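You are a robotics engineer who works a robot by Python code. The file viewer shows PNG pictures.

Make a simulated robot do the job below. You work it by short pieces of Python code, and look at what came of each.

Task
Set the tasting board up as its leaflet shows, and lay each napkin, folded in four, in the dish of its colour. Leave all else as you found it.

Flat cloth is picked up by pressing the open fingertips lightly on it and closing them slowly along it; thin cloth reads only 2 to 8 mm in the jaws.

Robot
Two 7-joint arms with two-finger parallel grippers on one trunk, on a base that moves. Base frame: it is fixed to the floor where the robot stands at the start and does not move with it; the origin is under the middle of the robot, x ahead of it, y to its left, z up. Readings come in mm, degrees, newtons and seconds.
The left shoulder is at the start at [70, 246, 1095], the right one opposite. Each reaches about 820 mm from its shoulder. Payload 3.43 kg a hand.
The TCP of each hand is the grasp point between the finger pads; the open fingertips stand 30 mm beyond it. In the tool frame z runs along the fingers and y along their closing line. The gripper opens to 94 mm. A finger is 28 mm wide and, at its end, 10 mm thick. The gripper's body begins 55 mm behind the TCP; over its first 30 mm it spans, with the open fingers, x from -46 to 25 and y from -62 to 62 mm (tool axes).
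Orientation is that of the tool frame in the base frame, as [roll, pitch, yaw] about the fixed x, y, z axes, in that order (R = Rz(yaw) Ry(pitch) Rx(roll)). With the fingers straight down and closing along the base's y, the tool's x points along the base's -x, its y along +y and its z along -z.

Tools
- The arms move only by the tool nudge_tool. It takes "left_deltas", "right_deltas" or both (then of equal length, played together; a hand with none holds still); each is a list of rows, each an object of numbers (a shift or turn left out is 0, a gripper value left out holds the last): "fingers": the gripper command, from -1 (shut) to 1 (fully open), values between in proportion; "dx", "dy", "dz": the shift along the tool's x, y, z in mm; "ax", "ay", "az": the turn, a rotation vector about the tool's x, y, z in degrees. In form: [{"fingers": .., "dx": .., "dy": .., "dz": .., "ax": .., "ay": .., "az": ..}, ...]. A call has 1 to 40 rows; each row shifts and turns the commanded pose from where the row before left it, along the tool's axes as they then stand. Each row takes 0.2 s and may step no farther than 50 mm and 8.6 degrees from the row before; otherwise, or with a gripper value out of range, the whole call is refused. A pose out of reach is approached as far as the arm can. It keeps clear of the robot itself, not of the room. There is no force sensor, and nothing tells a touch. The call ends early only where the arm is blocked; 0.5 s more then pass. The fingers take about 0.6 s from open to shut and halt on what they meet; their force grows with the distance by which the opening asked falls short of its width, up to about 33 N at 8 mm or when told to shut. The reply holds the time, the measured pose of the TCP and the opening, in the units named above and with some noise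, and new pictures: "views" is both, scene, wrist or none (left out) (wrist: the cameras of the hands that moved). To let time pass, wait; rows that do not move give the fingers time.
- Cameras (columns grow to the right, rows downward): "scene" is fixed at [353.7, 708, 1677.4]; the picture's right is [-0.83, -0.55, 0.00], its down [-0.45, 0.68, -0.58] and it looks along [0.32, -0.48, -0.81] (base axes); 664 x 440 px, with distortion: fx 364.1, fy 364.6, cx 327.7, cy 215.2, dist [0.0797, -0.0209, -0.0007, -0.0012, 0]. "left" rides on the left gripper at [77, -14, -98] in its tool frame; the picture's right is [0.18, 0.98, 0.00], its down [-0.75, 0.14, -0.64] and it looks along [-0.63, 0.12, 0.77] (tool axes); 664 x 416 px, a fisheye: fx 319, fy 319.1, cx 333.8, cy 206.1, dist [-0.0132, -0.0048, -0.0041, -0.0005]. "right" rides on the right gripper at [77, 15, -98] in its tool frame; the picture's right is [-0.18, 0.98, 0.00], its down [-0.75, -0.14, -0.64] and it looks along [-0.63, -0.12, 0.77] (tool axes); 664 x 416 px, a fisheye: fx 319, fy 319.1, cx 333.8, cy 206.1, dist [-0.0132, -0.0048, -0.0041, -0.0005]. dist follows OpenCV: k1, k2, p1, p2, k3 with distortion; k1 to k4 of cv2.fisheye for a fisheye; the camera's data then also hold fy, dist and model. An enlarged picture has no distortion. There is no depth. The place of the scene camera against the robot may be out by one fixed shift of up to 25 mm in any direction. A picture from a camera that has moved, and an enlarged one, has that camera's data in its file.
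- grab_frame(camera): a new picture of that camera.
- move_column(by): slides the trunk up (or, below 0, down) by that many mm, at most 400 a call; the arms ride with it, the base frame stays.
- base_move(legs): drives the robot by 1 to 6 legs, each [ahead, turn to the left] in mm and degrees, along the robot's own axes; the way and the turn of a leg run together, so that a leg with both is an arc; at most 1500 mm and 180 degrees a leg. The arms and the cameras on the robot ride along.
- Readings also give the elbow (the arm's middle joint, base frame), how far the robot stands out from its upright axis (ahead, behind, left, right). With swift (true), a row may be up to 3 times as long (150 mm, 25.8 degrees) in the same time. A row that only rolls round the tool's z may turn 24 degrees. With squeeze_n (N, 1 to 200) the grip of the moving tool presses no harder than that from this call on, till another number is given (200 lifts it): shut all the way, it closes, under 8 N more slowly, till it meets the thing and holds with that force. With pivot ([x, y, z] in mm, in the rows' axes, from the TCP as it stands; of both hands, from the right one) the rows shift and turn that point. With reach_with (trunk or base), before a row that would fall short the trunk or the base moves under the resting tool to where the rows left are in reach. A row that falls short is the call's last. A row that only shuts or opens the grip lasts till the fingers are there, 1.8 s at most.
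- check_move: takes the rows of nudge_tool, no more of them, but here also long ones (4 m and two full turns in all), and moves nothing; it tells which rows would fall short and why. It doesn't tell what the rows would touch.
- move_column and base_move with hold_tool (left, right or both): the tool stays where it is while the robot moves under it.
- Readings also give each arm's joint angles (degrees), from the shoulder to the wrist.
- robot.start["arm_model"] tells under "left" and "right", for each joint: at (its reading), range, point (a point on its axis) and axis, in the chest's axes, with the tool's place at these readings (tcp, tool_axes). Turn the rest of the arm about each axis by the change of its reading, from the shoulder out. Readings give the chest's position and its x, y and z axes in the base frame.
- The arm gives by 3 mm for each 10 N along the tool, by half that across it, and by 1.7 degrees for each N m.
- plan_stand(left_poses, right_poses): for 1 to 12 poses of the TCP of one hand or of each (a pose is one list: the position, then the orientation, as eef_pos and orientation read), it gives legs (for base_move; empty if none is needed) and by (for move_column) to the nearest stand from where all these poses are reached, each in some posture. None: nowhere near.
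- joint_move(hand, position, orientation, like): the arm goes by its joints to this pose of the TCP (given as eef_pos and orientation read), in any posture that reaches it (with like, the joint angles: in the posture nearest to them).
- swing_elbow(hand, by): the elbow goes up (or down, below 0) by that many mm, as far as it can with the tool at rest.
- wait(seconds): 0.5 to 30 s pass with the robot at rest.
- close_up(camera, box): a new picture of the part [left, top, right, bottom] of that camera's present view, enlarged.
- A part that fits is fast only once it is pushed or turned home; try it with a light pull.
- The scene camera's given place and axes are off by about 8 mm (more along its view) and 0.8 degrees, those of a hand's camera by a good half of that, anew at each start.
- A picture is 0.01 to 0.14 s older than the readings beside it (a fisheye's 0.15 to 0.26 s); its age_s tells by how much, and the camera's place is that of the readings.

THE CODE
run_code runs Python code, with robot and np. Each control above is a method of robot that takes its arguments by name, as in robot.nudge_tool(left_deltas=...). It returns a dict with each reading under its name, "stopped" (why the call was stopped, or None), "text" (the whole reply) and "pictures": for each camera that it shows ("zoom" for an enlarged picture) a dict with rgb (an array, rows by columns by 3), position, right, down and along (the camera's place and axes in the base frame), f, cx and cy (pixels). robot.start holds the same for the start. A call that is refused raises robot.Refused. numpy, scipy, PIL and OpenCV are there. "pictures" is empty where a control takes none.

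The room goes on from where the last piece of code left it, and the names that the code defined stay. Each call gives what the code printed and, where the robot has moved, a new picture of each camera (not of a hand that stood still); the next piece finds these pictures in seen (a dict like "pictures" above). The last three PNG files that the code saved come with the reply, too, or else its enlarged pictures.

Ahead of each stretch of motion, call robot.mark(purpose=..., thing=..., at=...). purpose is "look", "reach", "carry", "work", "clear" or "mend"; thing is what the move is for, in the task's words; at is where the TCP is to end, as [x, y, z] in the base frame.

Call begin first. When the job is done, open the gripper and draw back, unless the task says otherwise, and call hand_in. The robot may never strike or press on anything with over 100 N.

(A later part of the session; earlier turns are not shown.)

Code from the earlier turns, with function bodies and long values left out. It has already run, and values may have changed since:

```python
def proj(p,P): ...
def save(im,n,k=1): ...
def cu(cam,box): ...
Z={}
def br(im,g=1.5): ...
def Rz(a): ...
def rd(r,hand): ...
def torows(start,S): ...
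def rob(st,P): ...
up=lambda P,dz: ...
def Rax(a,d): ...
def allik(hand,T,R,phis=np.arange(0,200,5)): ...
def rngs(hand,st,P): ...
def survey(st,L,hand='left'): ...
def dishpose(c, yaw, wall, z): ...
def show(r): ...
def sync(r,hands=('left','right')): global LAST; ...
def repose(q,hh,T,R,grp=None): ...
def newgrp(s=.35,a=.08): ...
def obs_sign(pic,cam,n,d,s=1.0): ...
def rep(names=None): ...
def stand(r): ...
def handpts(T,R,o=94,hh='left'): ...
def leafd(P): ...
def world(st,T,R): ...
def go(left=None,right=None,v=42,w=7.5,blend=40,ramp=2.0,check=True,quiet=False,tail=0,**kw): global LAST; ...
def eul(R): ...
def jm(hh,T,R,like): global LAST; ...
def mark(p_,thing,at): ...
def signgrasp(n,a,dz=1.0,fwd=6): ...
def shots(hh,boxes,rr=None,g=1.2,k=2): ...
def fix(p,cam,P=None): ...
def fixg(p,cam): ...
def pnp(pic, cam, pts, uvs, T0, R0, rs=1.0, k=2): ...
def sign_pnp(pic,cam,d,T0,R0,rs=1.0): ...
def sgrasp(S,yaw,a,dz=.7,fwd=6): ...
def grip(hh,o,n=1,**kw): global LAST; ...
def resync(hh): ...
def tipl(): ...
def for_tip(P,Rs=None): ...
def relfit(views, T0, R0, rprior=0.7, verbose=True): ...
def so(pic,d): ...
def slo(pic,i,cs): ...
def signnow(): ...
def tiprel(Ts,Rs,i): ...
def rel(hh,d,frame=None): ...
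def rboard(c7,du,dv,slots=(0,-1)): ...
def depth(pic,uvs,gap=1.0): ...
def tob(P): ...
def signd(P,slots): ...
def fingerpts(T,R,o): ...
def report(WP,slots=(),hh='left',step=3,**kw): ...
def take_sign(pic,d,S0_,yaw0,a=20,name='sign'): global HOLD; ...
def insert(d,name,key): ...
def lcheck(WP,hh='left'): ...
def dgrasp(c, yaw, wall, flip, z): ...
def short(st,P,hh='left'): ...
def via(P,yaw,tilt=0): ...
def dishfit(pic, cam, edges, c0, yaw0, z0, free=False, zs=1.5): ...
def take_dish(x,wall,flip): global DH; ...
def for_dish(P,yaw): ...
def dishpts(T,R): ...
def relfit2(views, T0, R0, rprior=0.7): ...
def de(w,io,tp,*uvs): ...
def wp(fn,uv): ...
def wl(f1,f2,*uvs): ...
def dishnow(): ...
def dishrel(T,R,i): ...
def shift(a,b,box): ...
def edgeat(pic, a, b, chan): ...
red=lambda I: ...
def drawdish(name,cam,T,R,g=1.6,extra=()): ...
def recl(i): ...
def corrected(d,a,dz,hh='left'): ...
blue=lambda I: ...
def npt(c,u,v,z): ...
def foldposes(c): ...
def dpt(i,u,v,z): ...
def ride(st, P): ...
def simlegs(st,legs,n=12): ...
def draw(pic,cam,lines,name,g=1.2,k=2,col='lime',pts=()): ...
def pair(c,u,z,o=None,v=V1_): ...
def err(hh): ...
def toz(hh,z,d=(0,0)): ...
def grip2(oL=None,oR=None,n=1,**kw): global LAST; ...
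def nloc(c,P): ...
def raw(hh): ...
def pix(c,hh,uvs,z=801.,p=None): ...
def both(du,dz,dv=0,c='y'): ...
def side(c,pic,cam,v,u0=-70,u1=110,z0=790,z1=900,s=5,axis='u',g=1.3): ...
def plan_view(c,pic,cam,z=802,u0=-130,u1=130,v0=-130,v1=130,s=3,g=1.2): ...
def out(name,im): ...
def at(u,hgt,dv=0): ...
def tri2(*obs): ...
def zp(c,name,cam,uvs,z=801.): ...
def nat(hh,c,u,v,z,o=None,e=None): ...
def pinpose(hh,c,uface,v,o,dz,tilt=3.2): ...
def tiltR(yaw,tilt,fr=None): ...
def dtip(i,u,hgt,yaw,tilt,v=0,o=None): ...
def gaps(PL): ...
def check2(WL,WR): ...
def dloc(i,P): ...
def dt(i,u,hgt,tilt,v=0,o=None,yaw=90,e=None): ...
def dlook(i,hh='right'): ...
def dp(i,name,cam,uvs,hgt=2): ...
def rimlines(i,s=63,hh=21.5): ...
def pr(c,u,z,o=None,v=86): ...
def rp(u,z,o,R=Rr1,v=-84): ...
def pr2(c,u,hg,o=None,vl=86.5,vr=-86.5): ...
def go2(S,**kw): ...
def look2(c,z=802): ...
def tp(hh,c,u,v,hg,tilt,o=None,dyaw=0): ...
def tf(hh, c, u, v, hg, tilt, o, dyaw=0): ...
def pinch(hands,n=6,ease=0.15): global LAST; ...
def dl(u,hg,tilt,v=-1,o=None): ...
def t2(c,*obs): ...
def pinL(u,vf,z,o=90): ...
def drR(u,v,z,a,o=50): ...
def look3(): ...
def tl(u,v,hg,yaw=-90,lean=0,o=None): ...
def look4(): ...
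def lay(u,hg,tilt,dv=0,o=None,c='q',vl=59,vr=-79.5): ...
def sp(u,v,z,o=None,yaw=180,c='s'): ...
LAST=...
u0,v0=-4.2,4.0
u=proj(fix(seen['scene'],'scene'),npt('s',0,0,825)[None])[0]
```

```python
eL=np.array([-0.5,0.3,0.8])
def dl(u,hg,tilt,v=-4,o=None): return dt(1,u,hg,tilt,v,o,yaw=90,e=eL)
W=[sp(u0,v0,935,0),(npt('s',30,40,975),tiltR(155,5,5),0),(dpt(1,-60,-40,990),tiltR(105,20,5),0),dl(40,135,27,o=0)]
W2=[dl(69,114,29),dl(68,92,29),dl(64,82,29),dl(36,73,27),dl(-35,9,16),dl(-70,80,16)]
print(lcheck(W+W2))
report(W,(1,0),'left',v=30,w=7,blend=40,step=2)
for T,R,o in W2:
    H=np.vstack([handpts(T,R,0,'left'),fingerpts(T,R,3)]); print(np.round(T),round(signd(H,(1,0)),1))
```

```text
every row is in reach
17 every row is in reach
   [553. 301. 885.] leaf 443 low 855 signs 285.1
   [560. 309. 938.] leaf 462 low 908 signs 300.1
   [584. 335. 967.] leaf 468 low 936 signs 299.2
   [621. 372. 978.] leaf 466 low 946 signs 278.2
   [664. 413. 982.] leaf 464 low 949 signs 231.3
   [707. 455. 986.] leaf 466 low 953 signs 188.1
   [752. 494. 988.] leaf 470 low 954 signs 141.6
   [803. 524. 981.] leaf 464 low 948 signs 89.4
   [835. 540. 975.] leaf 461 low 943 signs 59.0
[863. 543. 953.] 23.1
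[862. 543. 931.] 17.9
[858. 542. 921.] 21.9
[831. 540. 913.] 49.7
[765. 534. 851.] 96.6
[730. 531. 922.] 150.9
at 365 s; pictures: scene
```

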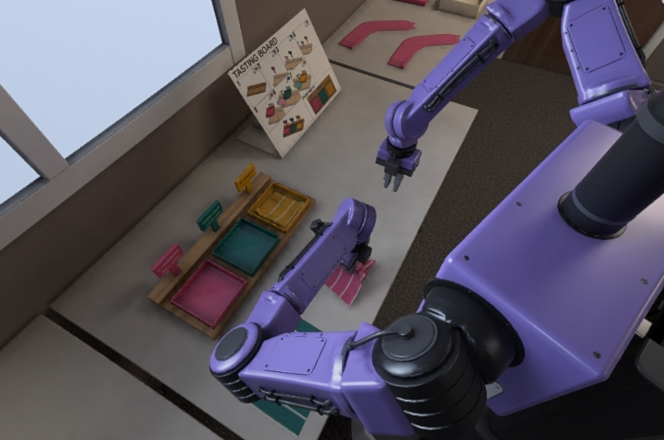

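```python
mark('carry','pink napkin',W[-1][0])
go(W,v=28,w=6.5,blend=40)
dlook(1,'left')
shots('left',{'l':[240,40,420,230]},g=1.5)
T,R=rd(LAST,'left'); print(dloc(1,T+R[:,2]*30))
```

```text
19 rows
None t 368.9 base [201.6, 325.5, -12.0] chest [197.9, 322.2, 1257.9]
  left [834.5 541.6 975.4] [-153.1, 0.2, -84.9] open 3.0 err [-0.23  1.32  0.47] [0.19 0.12 0.1 ] q [ 74.  64.  91. 101.  35.  76. -49.] elbow [ 511.  762. 1216.]
  right [567.1  76.1 970.5] [-180.0, 0.3, -85.0] open 14.7 err [-0.89 -0.42  0.3 ] [ 0.3   0.03 -0.  ] q [128.  28.  31. 120. -59. -50. -27.] elbow [ 410.  -99. 1402.]
left given cam offset [ 76.48 -13.43 -98.44]
left given cam offset [ 76.51 -13.61 -98.13]
[ 40.3  -2.9 134.6]
at 369 s; pictures: scene, left, b.png, sc.png, l.png
```

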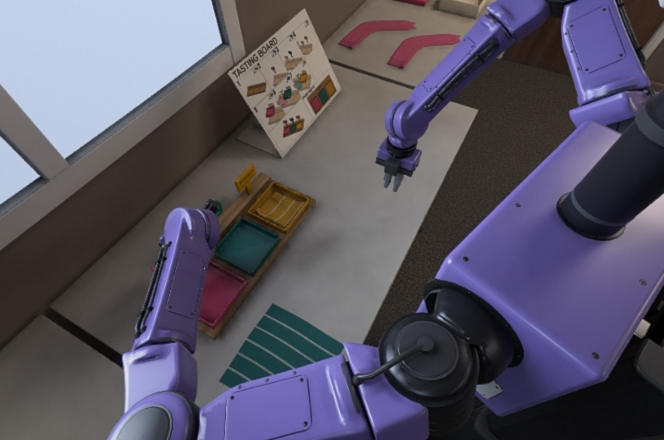

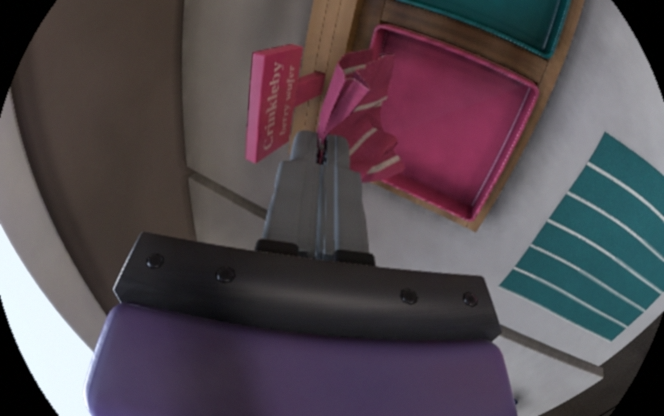

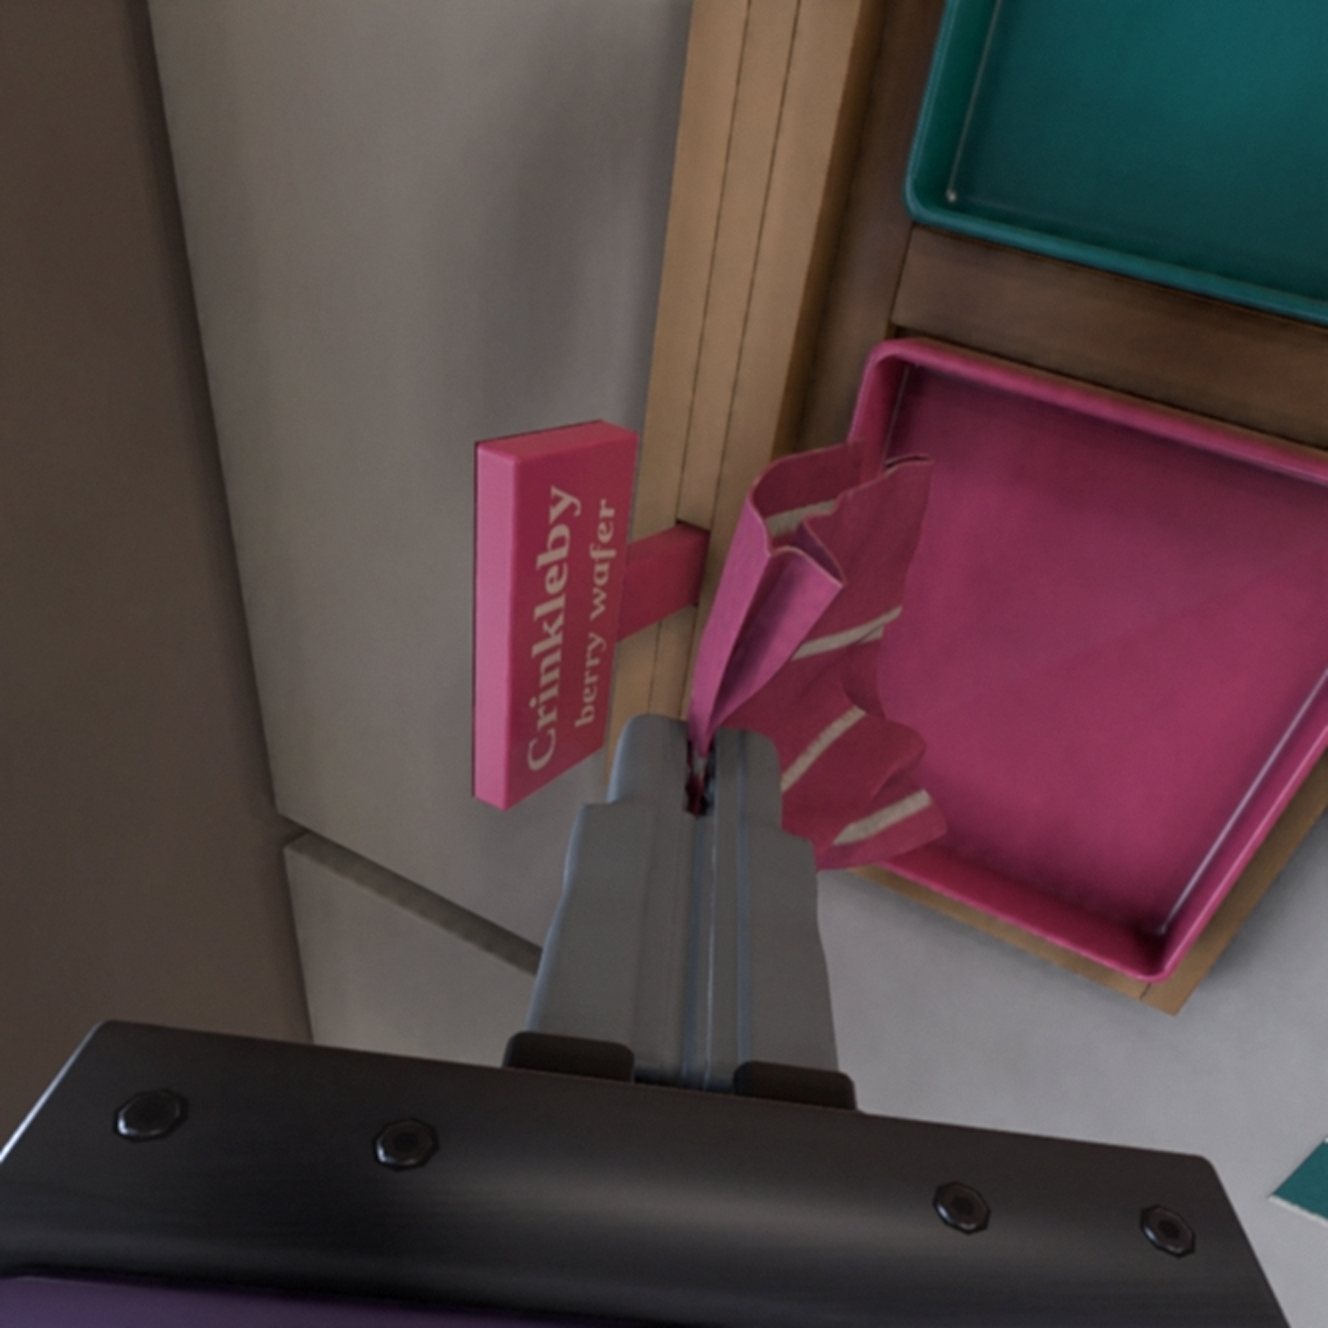

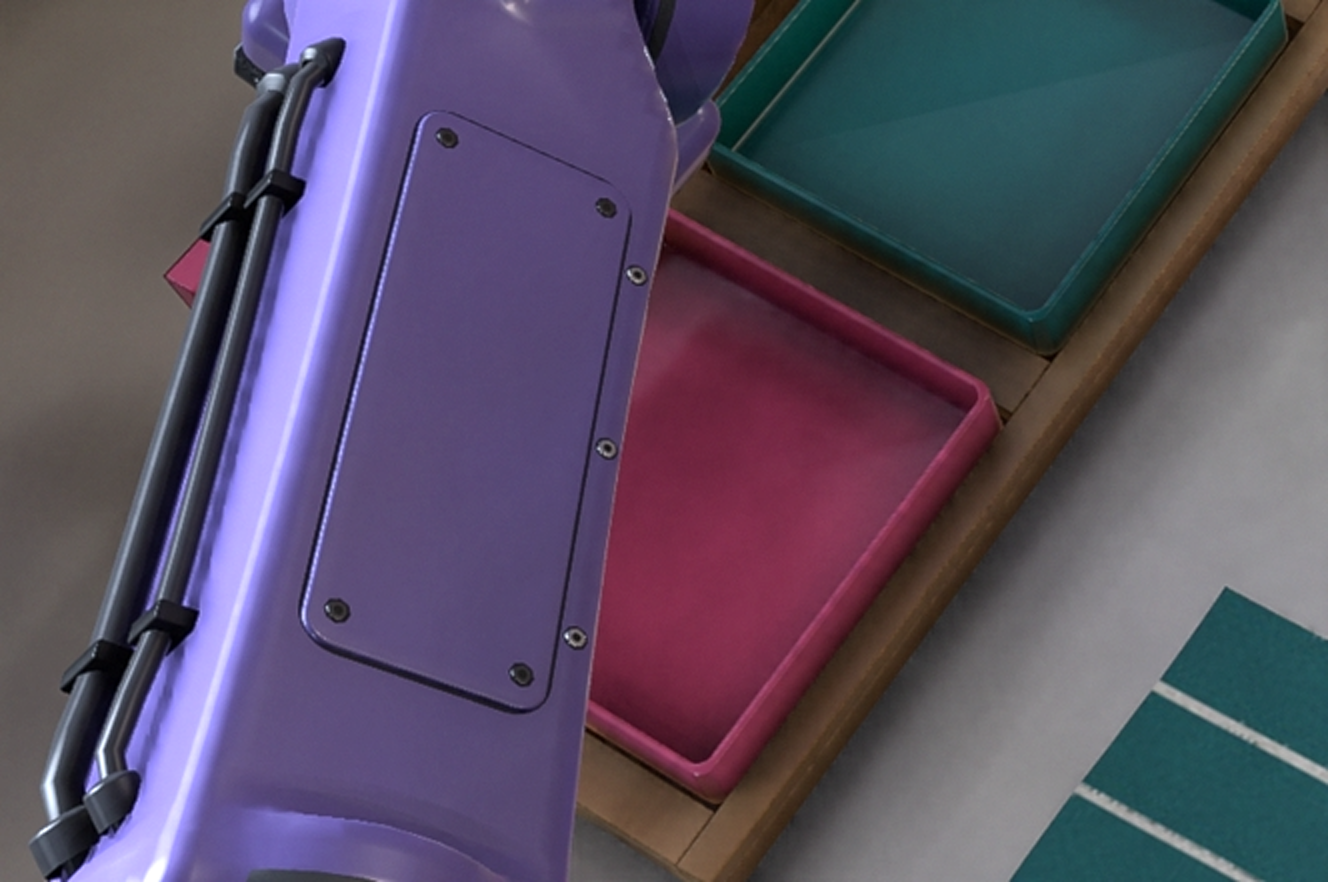

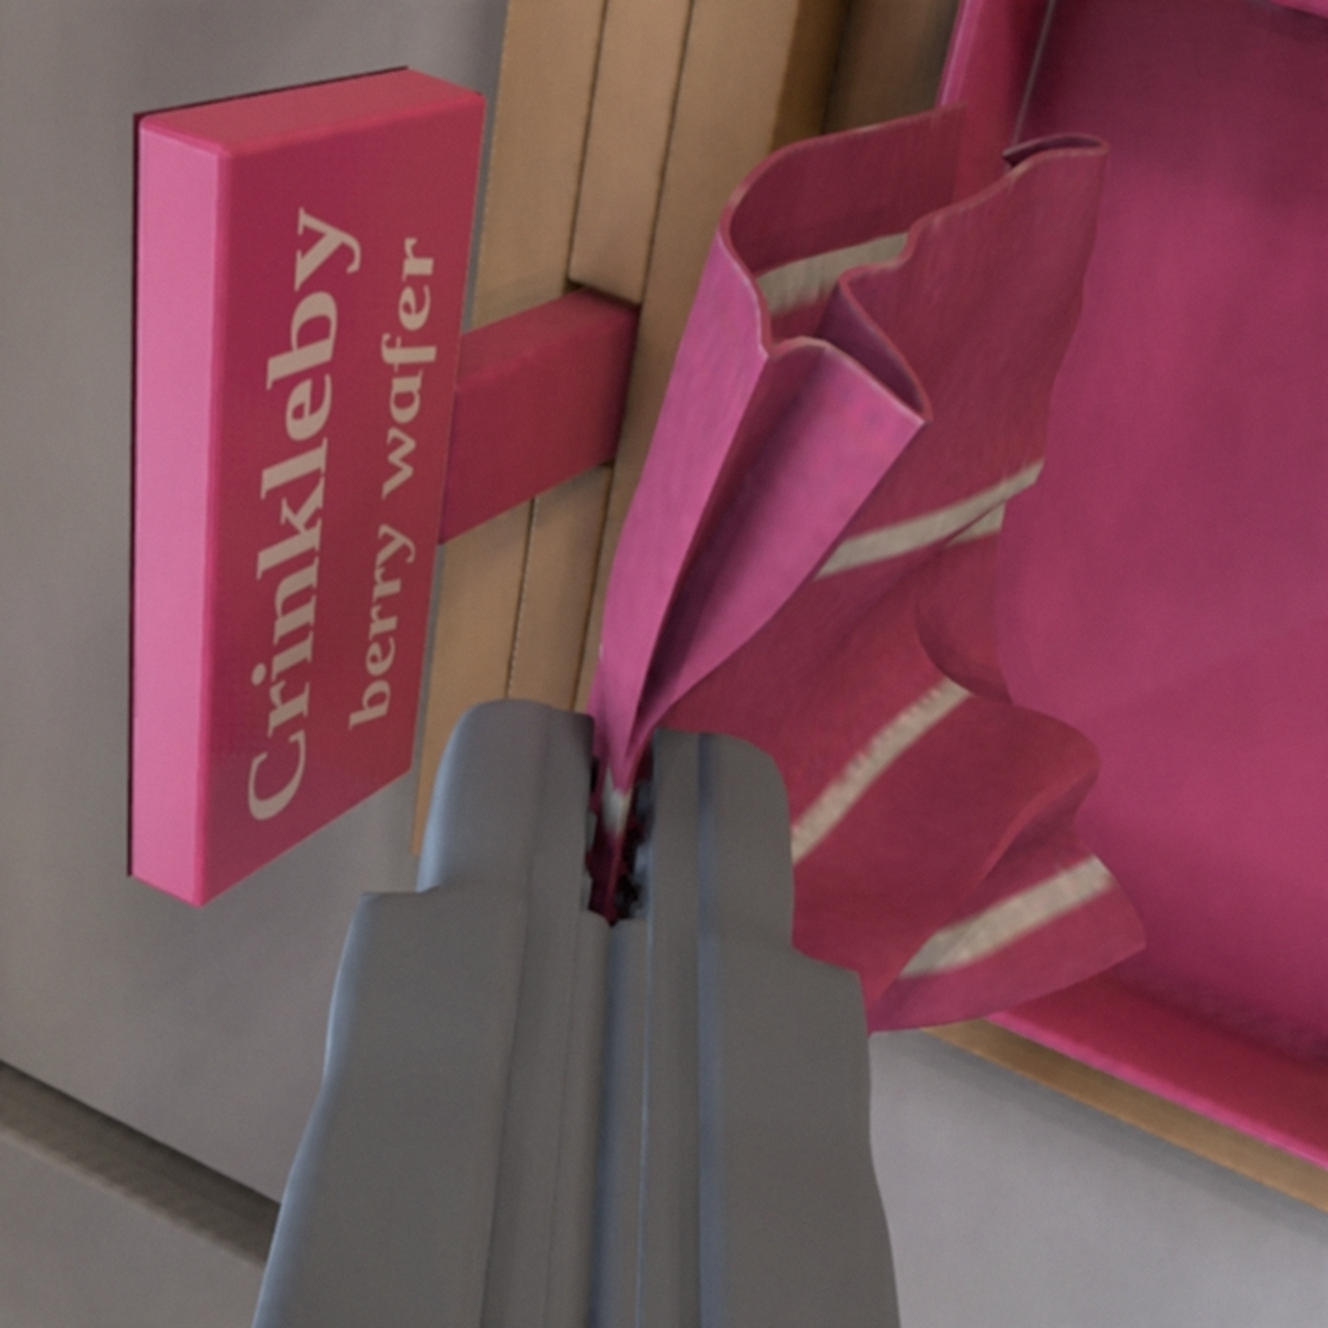

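```python
pts=[(1105,148),(1040,470),(1000,520),(1010,700),(1098,765),(1145,945),(1005,155),(965,105)]
for hg in(40,50,60): print(hg,dp(1,'l','left',pts,hg).round(0)[:,:2].tolist())
print(dp(1,'b','left',[(885,352),(1160,972)],21.5))
```

```text
40 [[41.0, -44.0], [38.0, -12.0], [41.0, -5.0], [33.0, 14.0], [21.0, 18.0], [7.0, 37.0], [51.0, -41.0], [57.0, -44.0]]
50 [[39.0, -46.0], [36.0, -16.0], [38.0, -9.0], [31.0, 10.0], [19.0, 13.0], [6.0, 32.0], [48.0, -43.0], [54.0, -46.0]]
60 [[36.0, -48.0], [33.0, -19.0], [36.0, -13.0], [29.0, 5.0], [17.0, 8.0], [6.0, 26.0], [46.0, -45.0], [50.0, -48.0]]
[[ 62.6 -58.6  21.5]
 [-61.4  63.1  21.5]]
at 369 s; pictures: none, as the robot has not moved
```

```python
eL=np.array([-0.3,0.9,0.5])
def dl2(u,hg,tilt,v=-4,dy=0,o=None,i=1,e=None):
    R=Rz(dy)@tiltR(90,tilt); return (dpt(i,u,v,814+hg)-R[:,2]*30-(eL if e is None else e),R,o)
W=[dl2(62,122,34,-4,-12),dl2(68,102,36,-4,-15)]
W2=[dl2(68,88,36,-4,-15),dl2(36,83,30,-4,-8),dl2(-5,62,22),dl2(-35,9,16)]
print(lcheck(W+W2))
for T,R,o in W+W2:
    H=np.vstack([handpts(T,R,0,'left'),fingerpts(T,R,3)]); print(np.round(T),round(signd(H,(1,0)),1))
mark('carry','pink napkin',W[-1][0])
go(W,v=12,w=4,blend=12)
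shots('left',{'l':[220,20,460,260]},g=1.6)
T,R=rd(LAST,'left'); print(dloc(1,T+R[:,2]*30))
```

```text
every row is in reach
[853. 545. 960.] 33.4
[859. 546. 940.] 16.7
[859. 546. 926.] 15.8
[829. 541. 922.] 48.5
[792. 536. 903.] 90.5
[765. 534. 851.] 96.9
7 rows
None t 371.2 base [201.6, 325.5, -12.0] chest [197.8, 322.3, 1257.9]
  left [857.7 545.6 939.7] [-144.0, 0.0, -100.0] open 3.0 err [-0.92 -0.77 -0.07] [-0. -0.  0.] q [ 68.  66.  90.  97.  36.  52. -53.] elbow [ 505.  767. 1205.]
  right [567.   76.1 970.5] [-180.0, 0.3, -85.0] open 14.7 err [-0.99 -0.42  0.3 ] [ 0.3   0.03 -0.  ] q [128.  28.  31. 120. -59. -50. -27.] elbow [ 410.  -99. 1402.]
left given cam offset [ 78.06 -13.34 -99.46]
[ 67.2  -5.6 101.4]
at 371 s; pictures: scene, left, l.png
```

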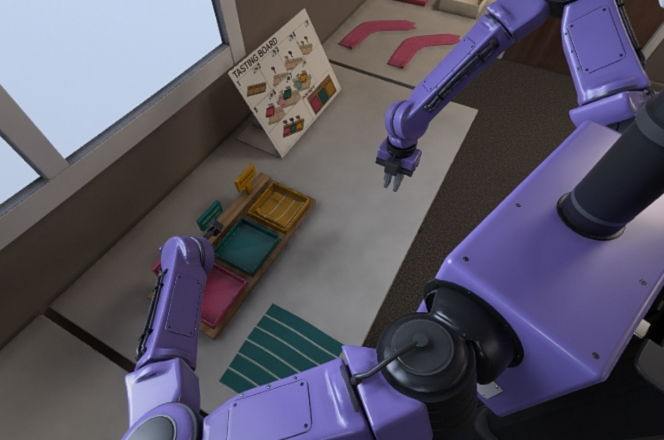

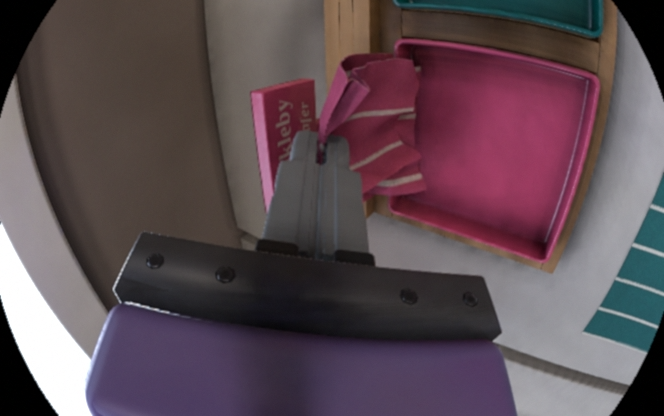

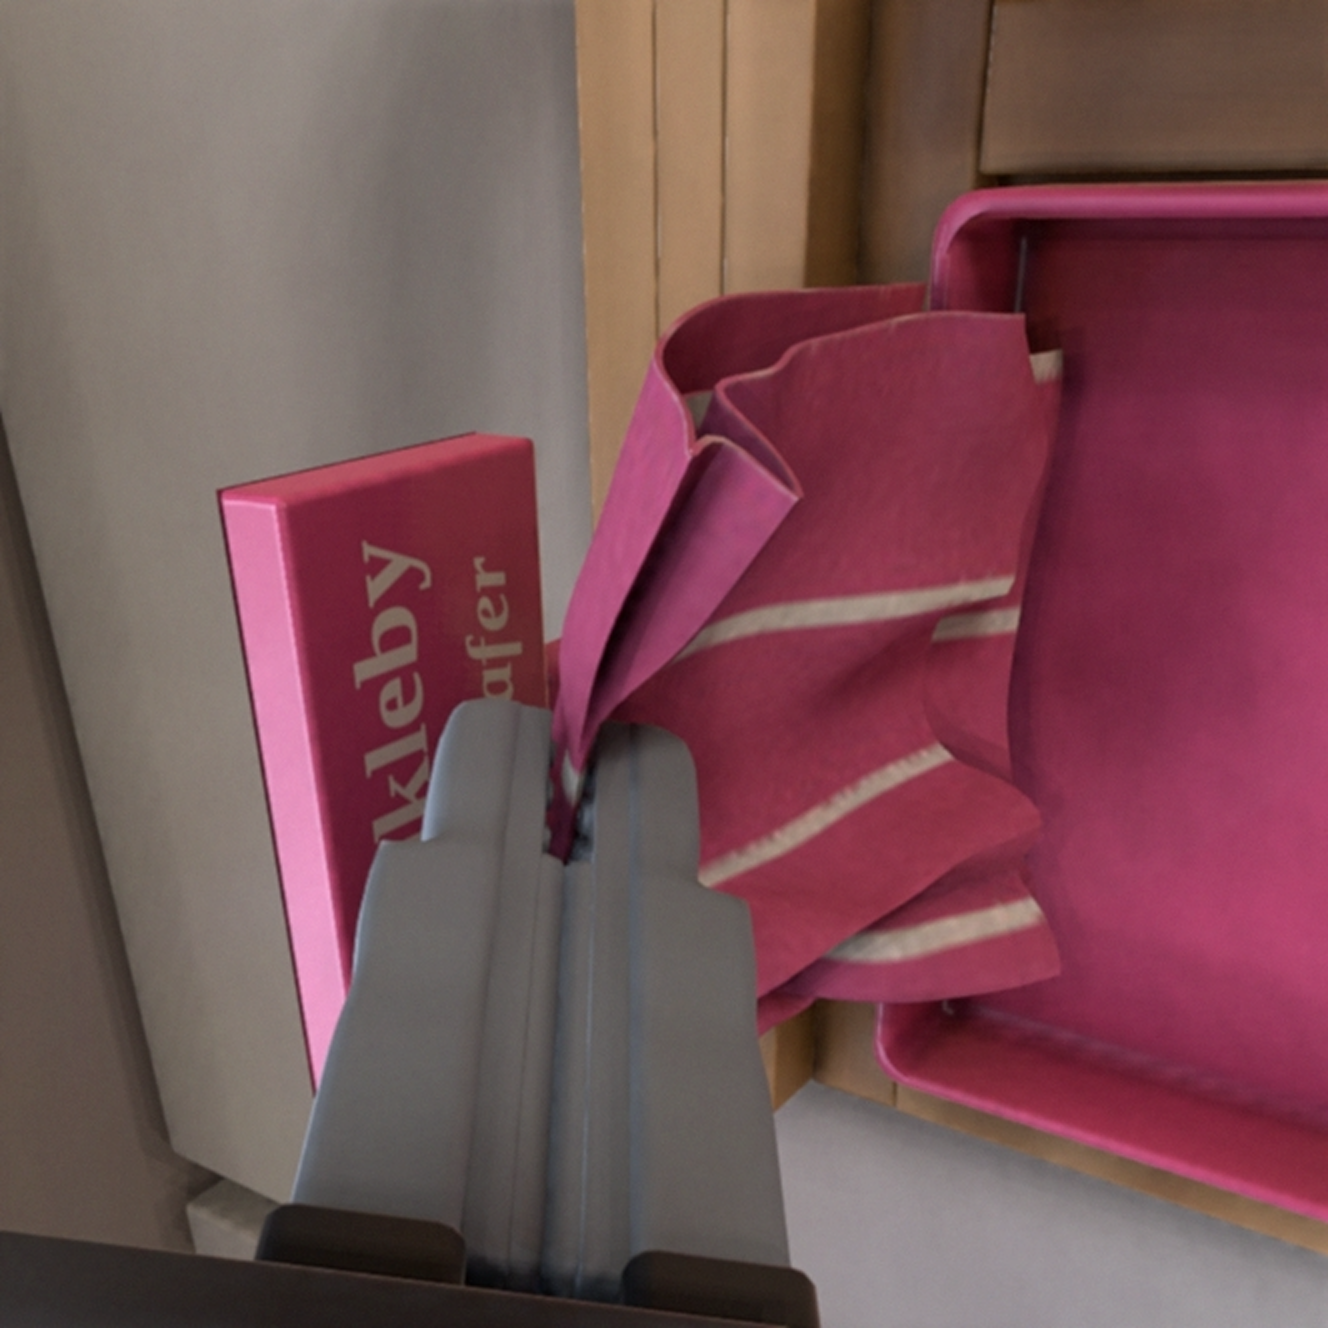

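```python
pts=[(1024,315),(1062,352),(1012,585),(1018,620),(1010,770),(1040,820),(1058,972),(925,285),(925,700)]
for hg in(8,15,22,30): 
    P=dp(1,'l','left',pts,hg); print(hg,P.round(0)[:,:2].tolist())
print(dp(1,'l','left',[(960,215),(893,1065)],21.5))
u=proj(fix(seen['scene'],'scene'),dpt(1,40,0,850)[None])[0]
Z['sc']=cu('scene',[int(u[0]-45),int(u[1]-40),int(u[0]+45),int(u[1]+40)]); save(br(Z['sc']['rgb'],1.6),'sc.png',2)
```

```text
8 [[58.0, -48.0], [52.0, -43.0], [56.0, -13.0], [54.0, -8.0], [52.0, 15.0], [47.0, 22.0], [40.0, 47.0], [73.0, -51.0], [67.0, 6.0]]
15 [[55.0, -48.0], [50.0, -44.0], [53.0, -14.0], [51.0, -10.0], [50.0, 12.0], [44.0, 19.0], [38.0, 43.0], [70.0, -51.0], [64.0, 4.0]]
22 [[53.0, -49.0], [47.0, -45.0], [50.0, -16.0], [49.0, -12.0], [47.0, 9.0], [42.0, 16.0], [36.0, 39.0], [66.0, -52.0], [61.0, 2.0]]
30 [[49.0, -50.0], [44.0, -46.0], [47.0, -18.0], [46.0, -14.0], [44.0, 6.0], [39.0, 12.0], [34.0, 35.0], [62.0, -52.0], [58.0, -1.0]]
[[ 62.5 -59.6  21.5]
 [ 61.4  64.5  21.5]]
at 371 s; pictures: sc.png
```

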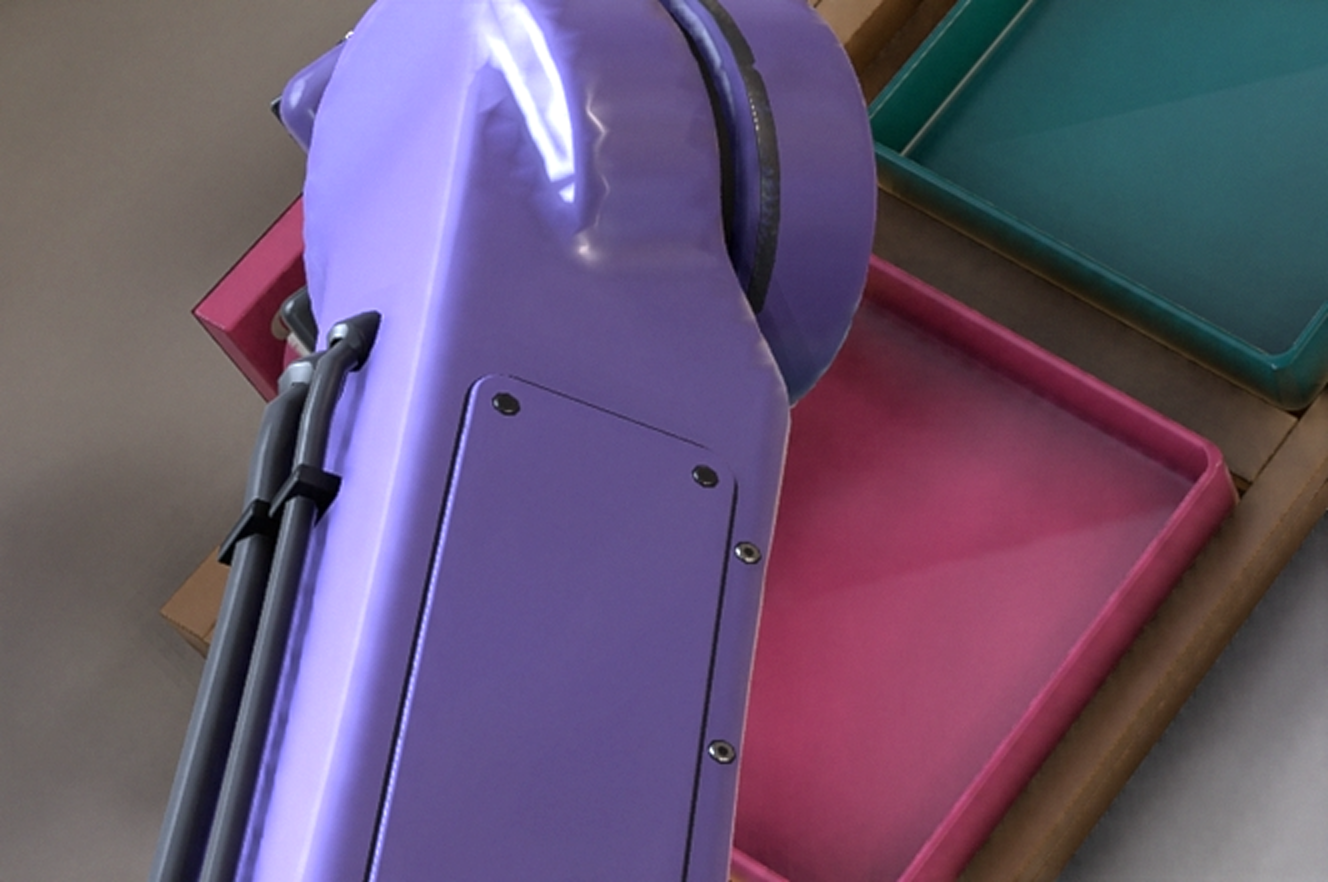

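```python
eL=np.array([-0.6,0.,0.2])
W=[dl2(63,90,35,-4,-14),dl2(38,85,31,-4,-8),dl2(10,73,26,-4,-3),dl2(-6,60,23,-4,0)]
mark('carry','pink napkin',dl2(-35,9,16)[0])
go(W,v=11,w=4,blend=10)
shots('left',{'l':[200,0,460,260]},g=1.6)
T,R=rd(LAST,'left'); print(dloc(1,T+R[:,2]*30))
u=proj(fix(seen['scene'],'scene'),dpt(1,10,0,840)[None])[0]
Z['sc']=cu('scene',[int(u[0]-45),int(u[1]-45),int(u[0]+45),int(u[1]+45)]); save(br(Z['sc']['rgb'],1.6),'sc.png',2)
```

```text
10 rows
None t 373.6 base [201.6, 325.5, -12.0] chest [197.9, 322.2, 1258.3]
  left [790.  537.7 902.4] [-156.8, 0.1, -85.1] open 3.0 err [-0.89  0.96  0.98] [ 0.12 -0.19 -0.1 ] q [ 66.  64.  89. 103.  32.  70. -42.] elbow [ 504.  763. 1195.]
  right [567.1  76.1 970.5] [-180.0, 0.3, -85.0] open 14.7 err [-0.89 -0.42  0.3 ] [ 0.3   0.03 -0.  ] q [128.  28.  31. 120. -59. -50. -27.] elbow [ 410.  -99. 1402.]
left given cam offset [ 77.97 -14.74 -98.28]
[-6.1 -3.  60.8]
at 374 s; pictures: scene, left, l.png, sc.png
```

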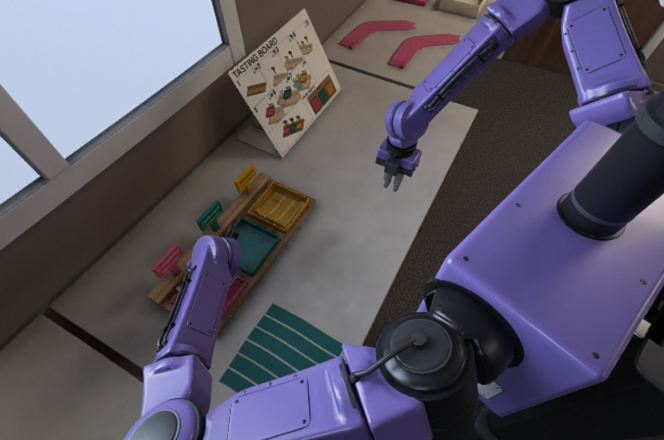

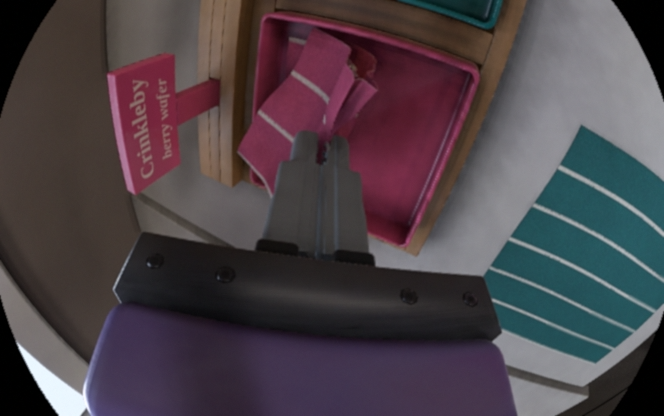

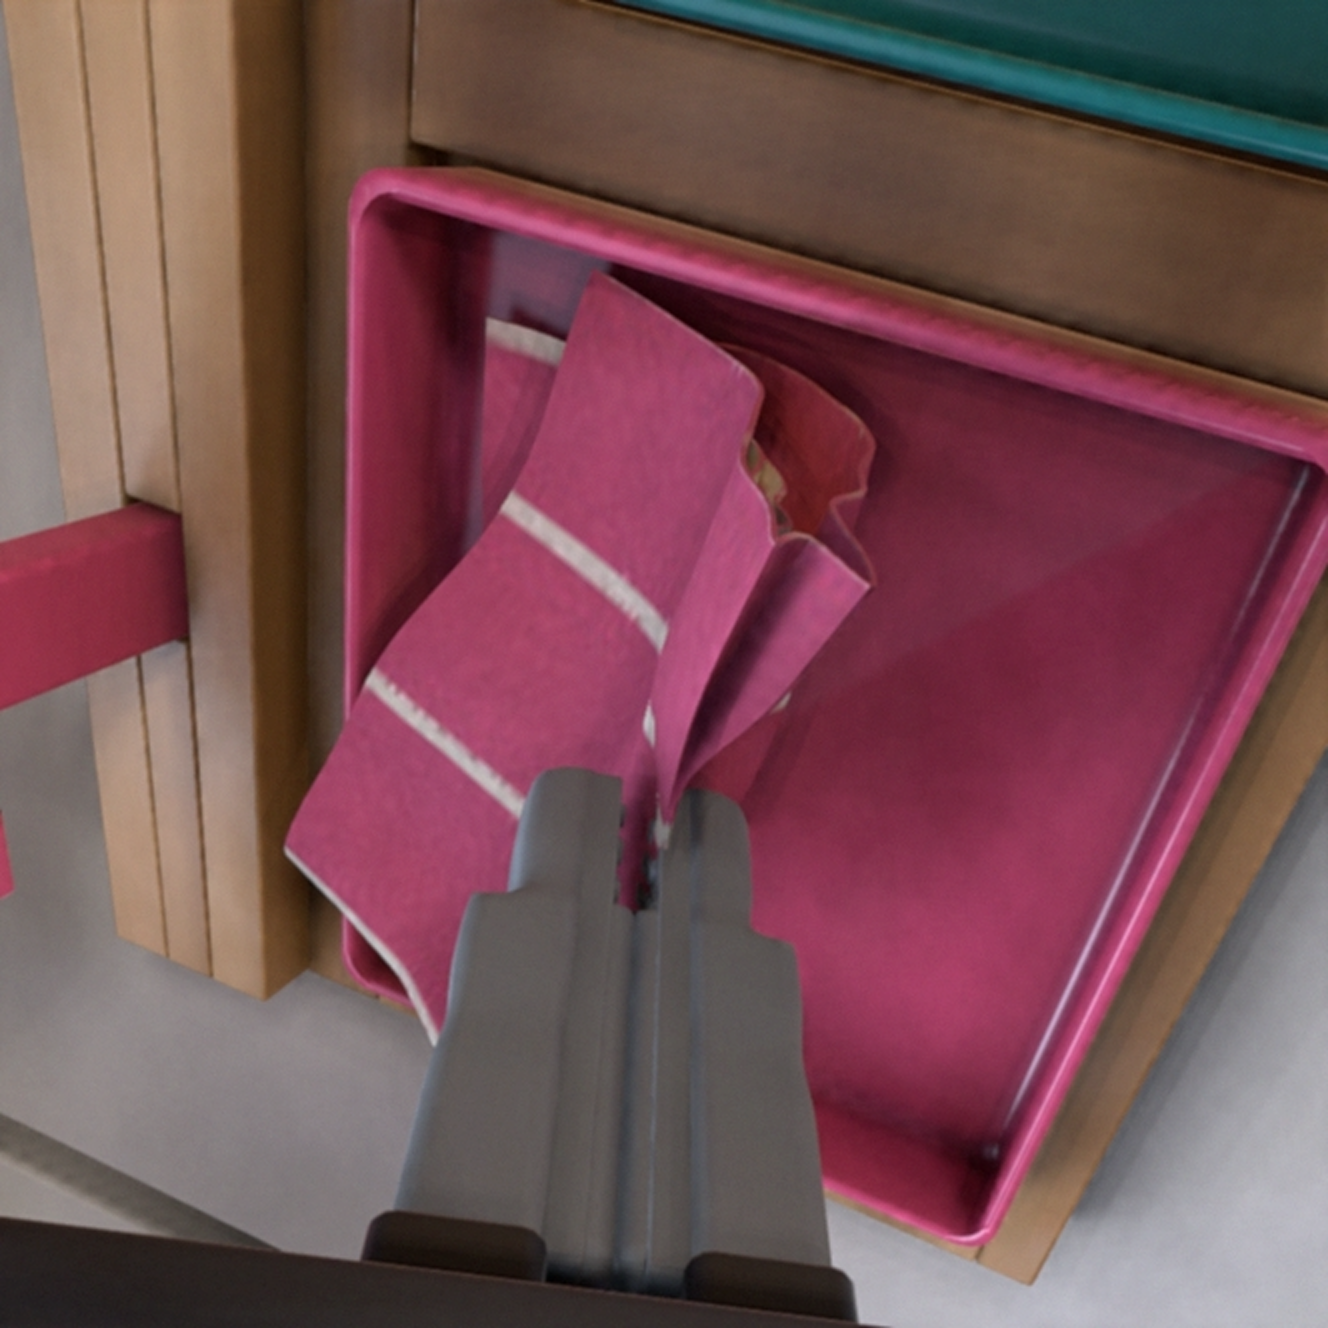

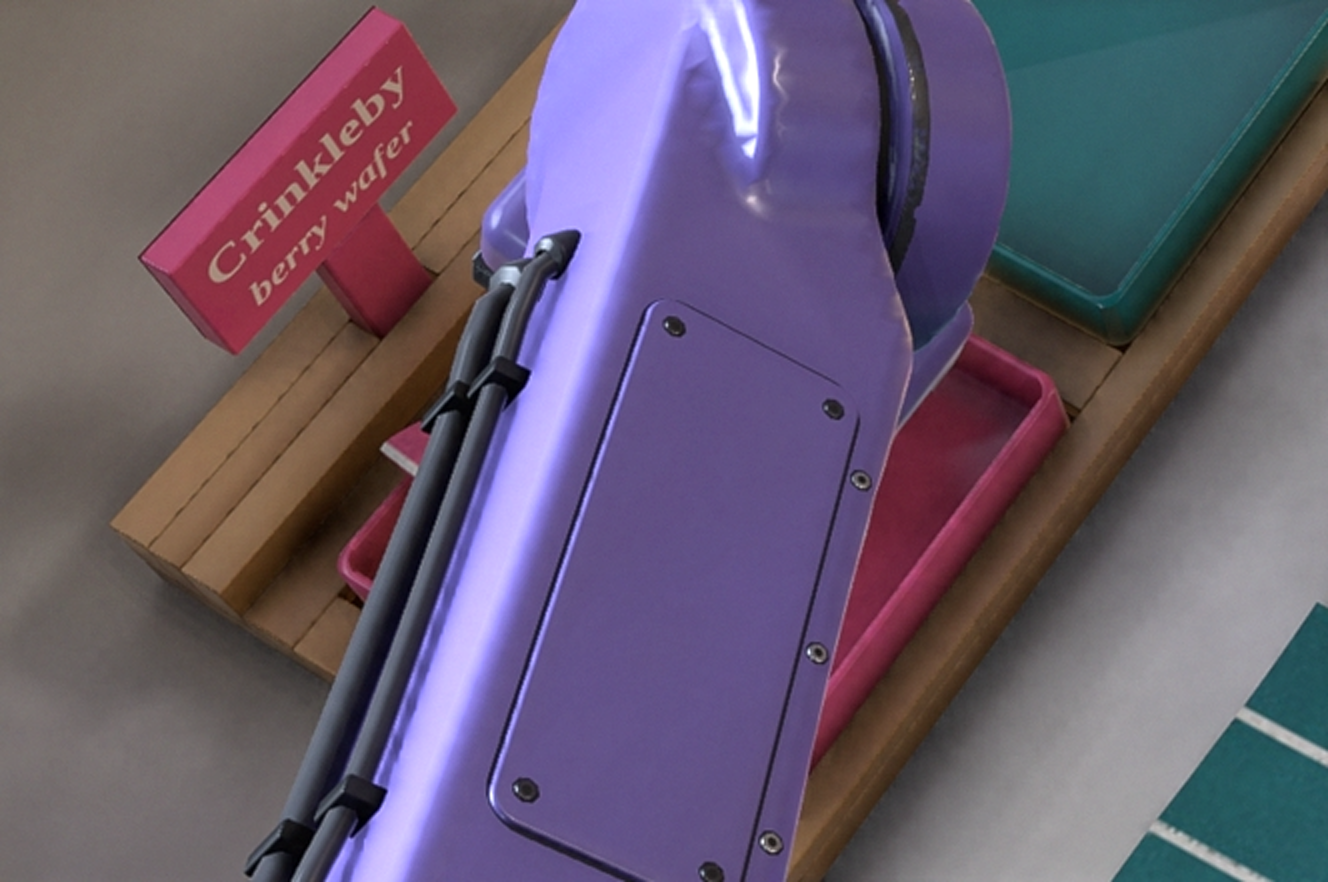

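```python
eL=np.array([-0.8,0.6,0.6])
W=[dl2(-25,40,19),dl2(-35,20,16),dl2(-35,10,16)]
mark('carry','pink napkin',W[-1][0])
go(W,v=10,w=4,blend=8)
shots('left',{'l':[150,0,430,280]},g=1.6)
T,R=rd(LAST,'left'); print(dloc(1,T+R[:,2]*30))
u=proj(fix(seen['scene'],'scene'),dpt(1,10,0,840)[None])[0]
Z['sc']=cu('scene',[int(u[0]-45),int(u[1]-45),int(u[0]+45),int(u[1]+45)]); save(br(Z['sc']['rgb'],1.6),'sc.png',2)
```

```text
8 rows
None t 375.6 base [201.6, 325.5, -12.0] chest [197.8, 322.2, 1258.3]
  left [766.  533.9 853.5] [-163.5, 0.1, -85.1] open 3.0 err [ 0.36 -0.02  1.26] [ 0.14 -0.49 -0.1 ] q [ 63.  62.  86.  98.  37.  68. -42.] elbow [ 509.  754. 1182.]
  right [567.   76.1 970.6] [-180.0, 0.3, -85.0] open 14.7 err [-0.99 -0.42  0.4 ] [ 0.3   0.03 -0.  ] q [128.  28.  31. 120. -59. -50. -27.] elbow [ 410.  -99. 1402.]
left given cam offset [ 76.48 -13.01 -98.5 ]
[-33.6  -4.7  10.7]
at 376 s; pictures: scene, left, l.png, sc.png
```

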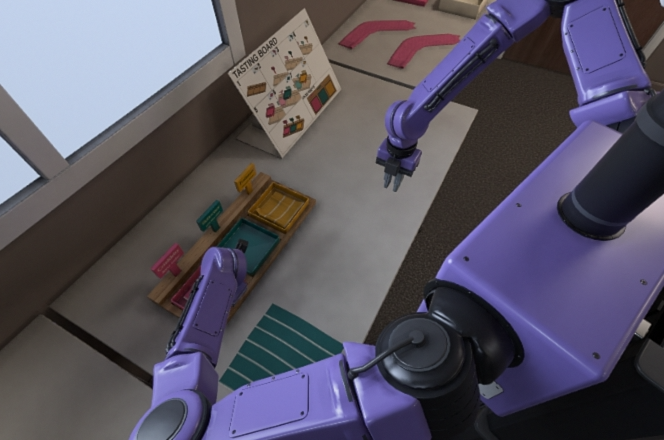

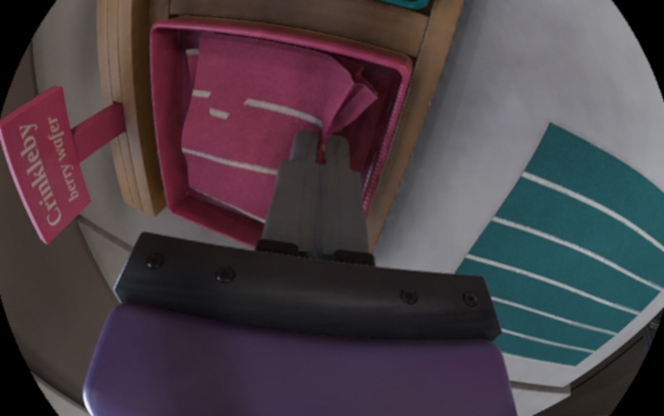

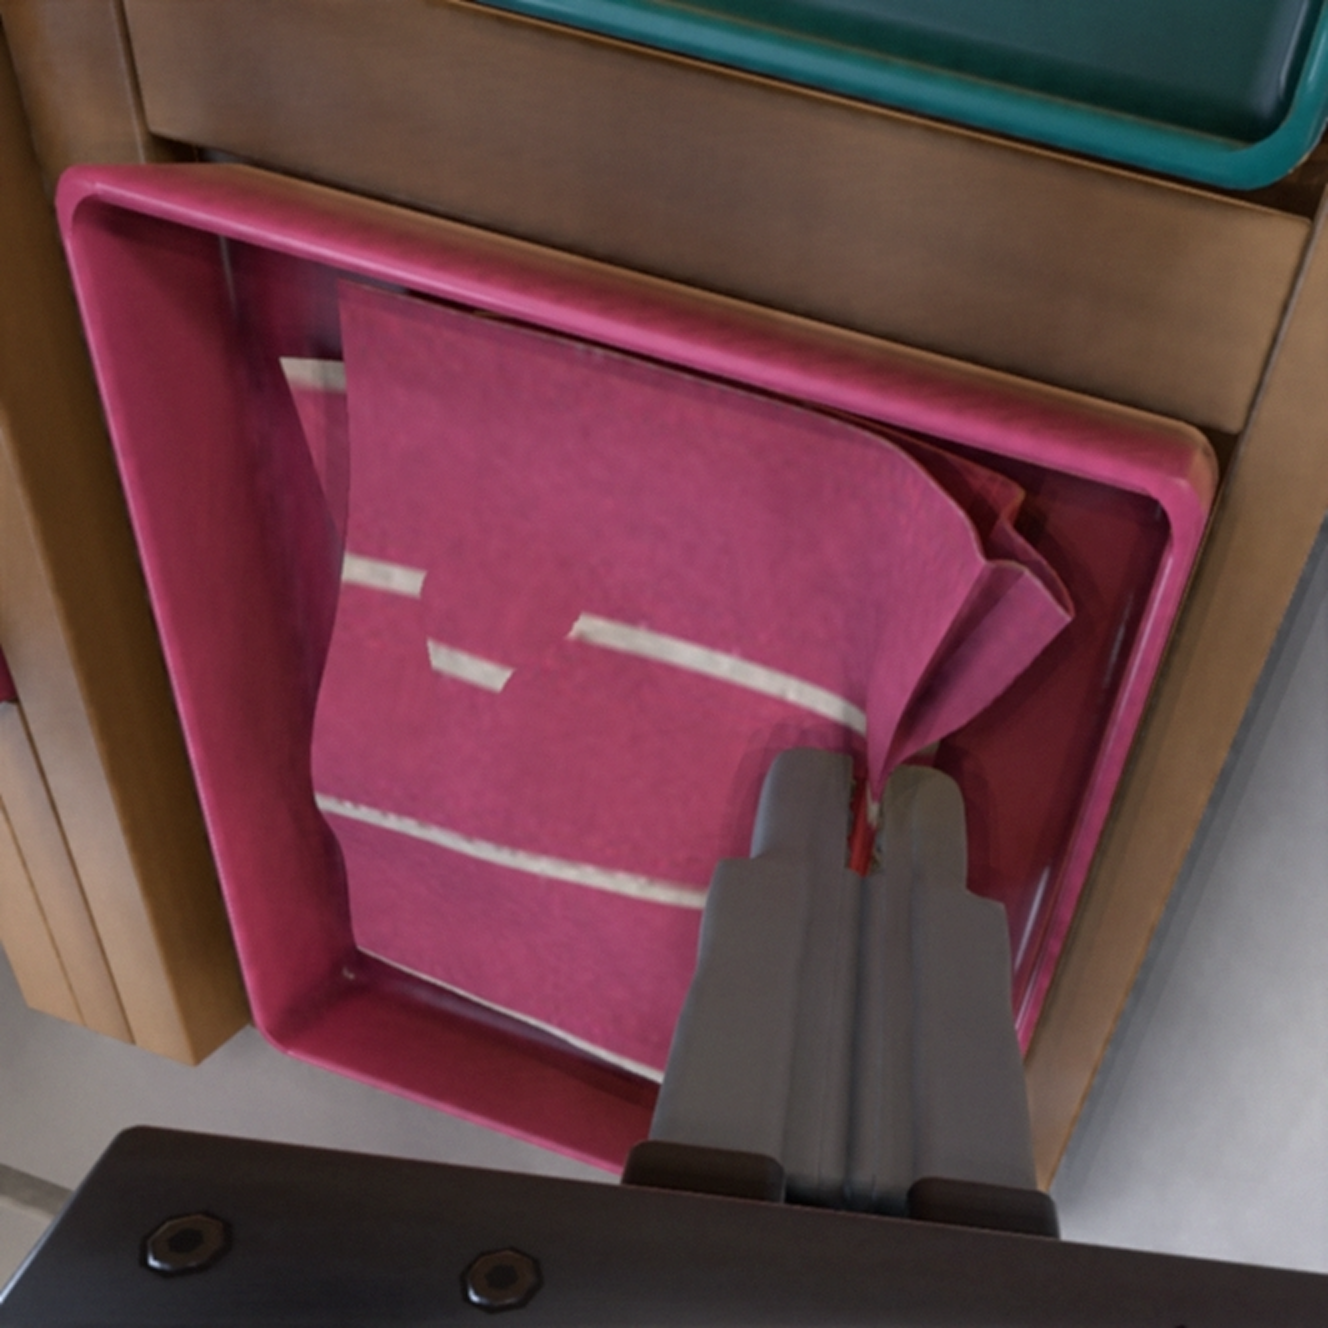

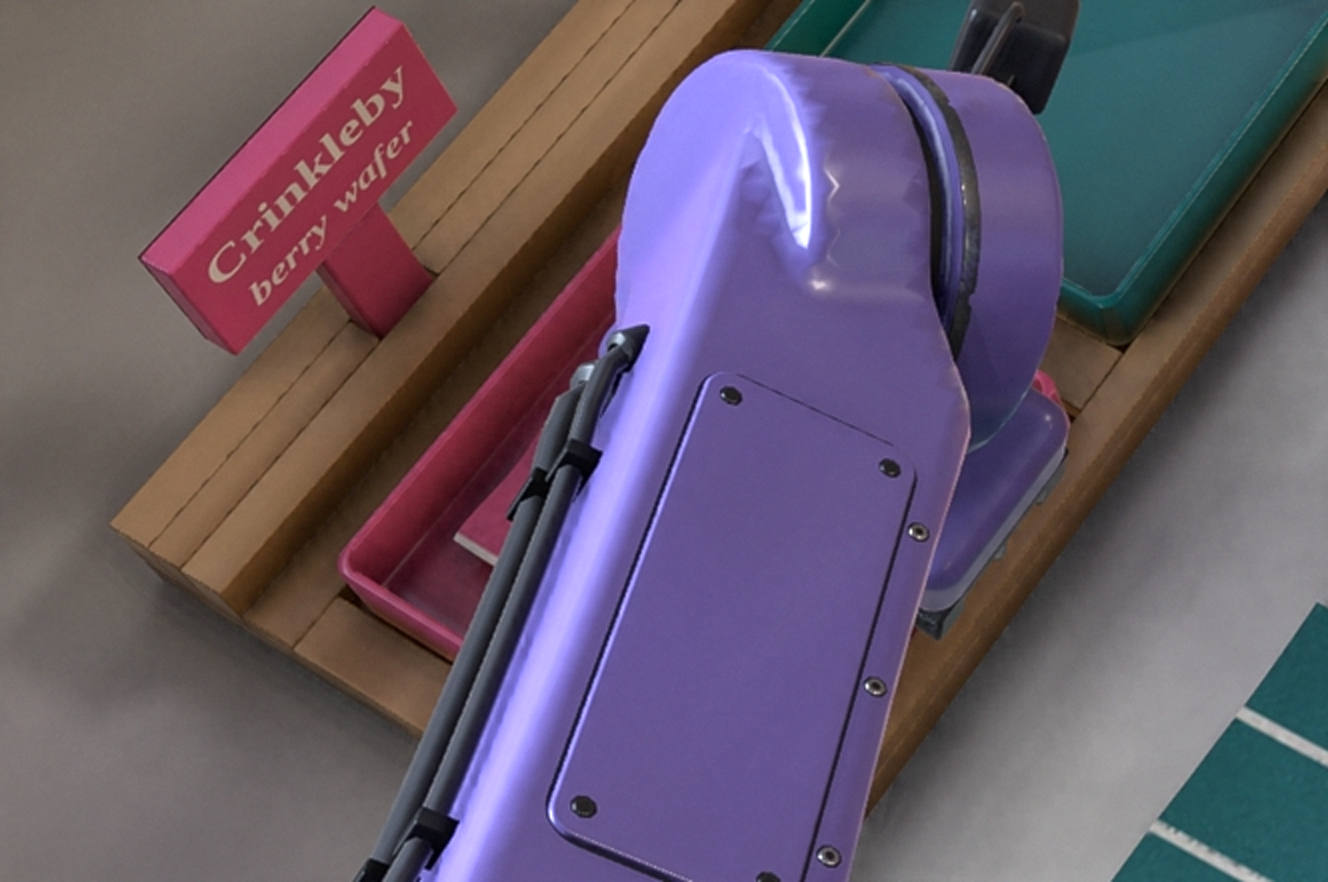

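```python
print(dp(1,'l','left',[(338,284),(280,358),(357,948),(315,775),(660,1082),(880,437),(1022,490)],5).round(0))
print(dp(1,'l','left',[(1074,612),(985,560)],22).round(0))
print(dp(1,'l','left',[(85,205),(275,1035),(1160,500)],21.5).round(1))
print(dp(1,'sc','scene',[(455,538)],8).round(1))
```

```text
[[ 43. -54.   5.]
 [ 53. -44.   5.]
 [ 55.  53.   5.]
 [ 58.  18.   5.]
 [ -5.  59.   5.]
 [-26. -54.   5.]
 [-44. -53.   5.]]
[[-55. -47.  22.]
 [-44. -50.  22.]]
[[ 61.4 -58.5  21.5]
 [ 61.1  63.4  21.5]
 [-59.8 -59.7  21.5]]
[[49.8 41.2  8. ]]
at 376 s; pictures: none, as the robot has not moved
```

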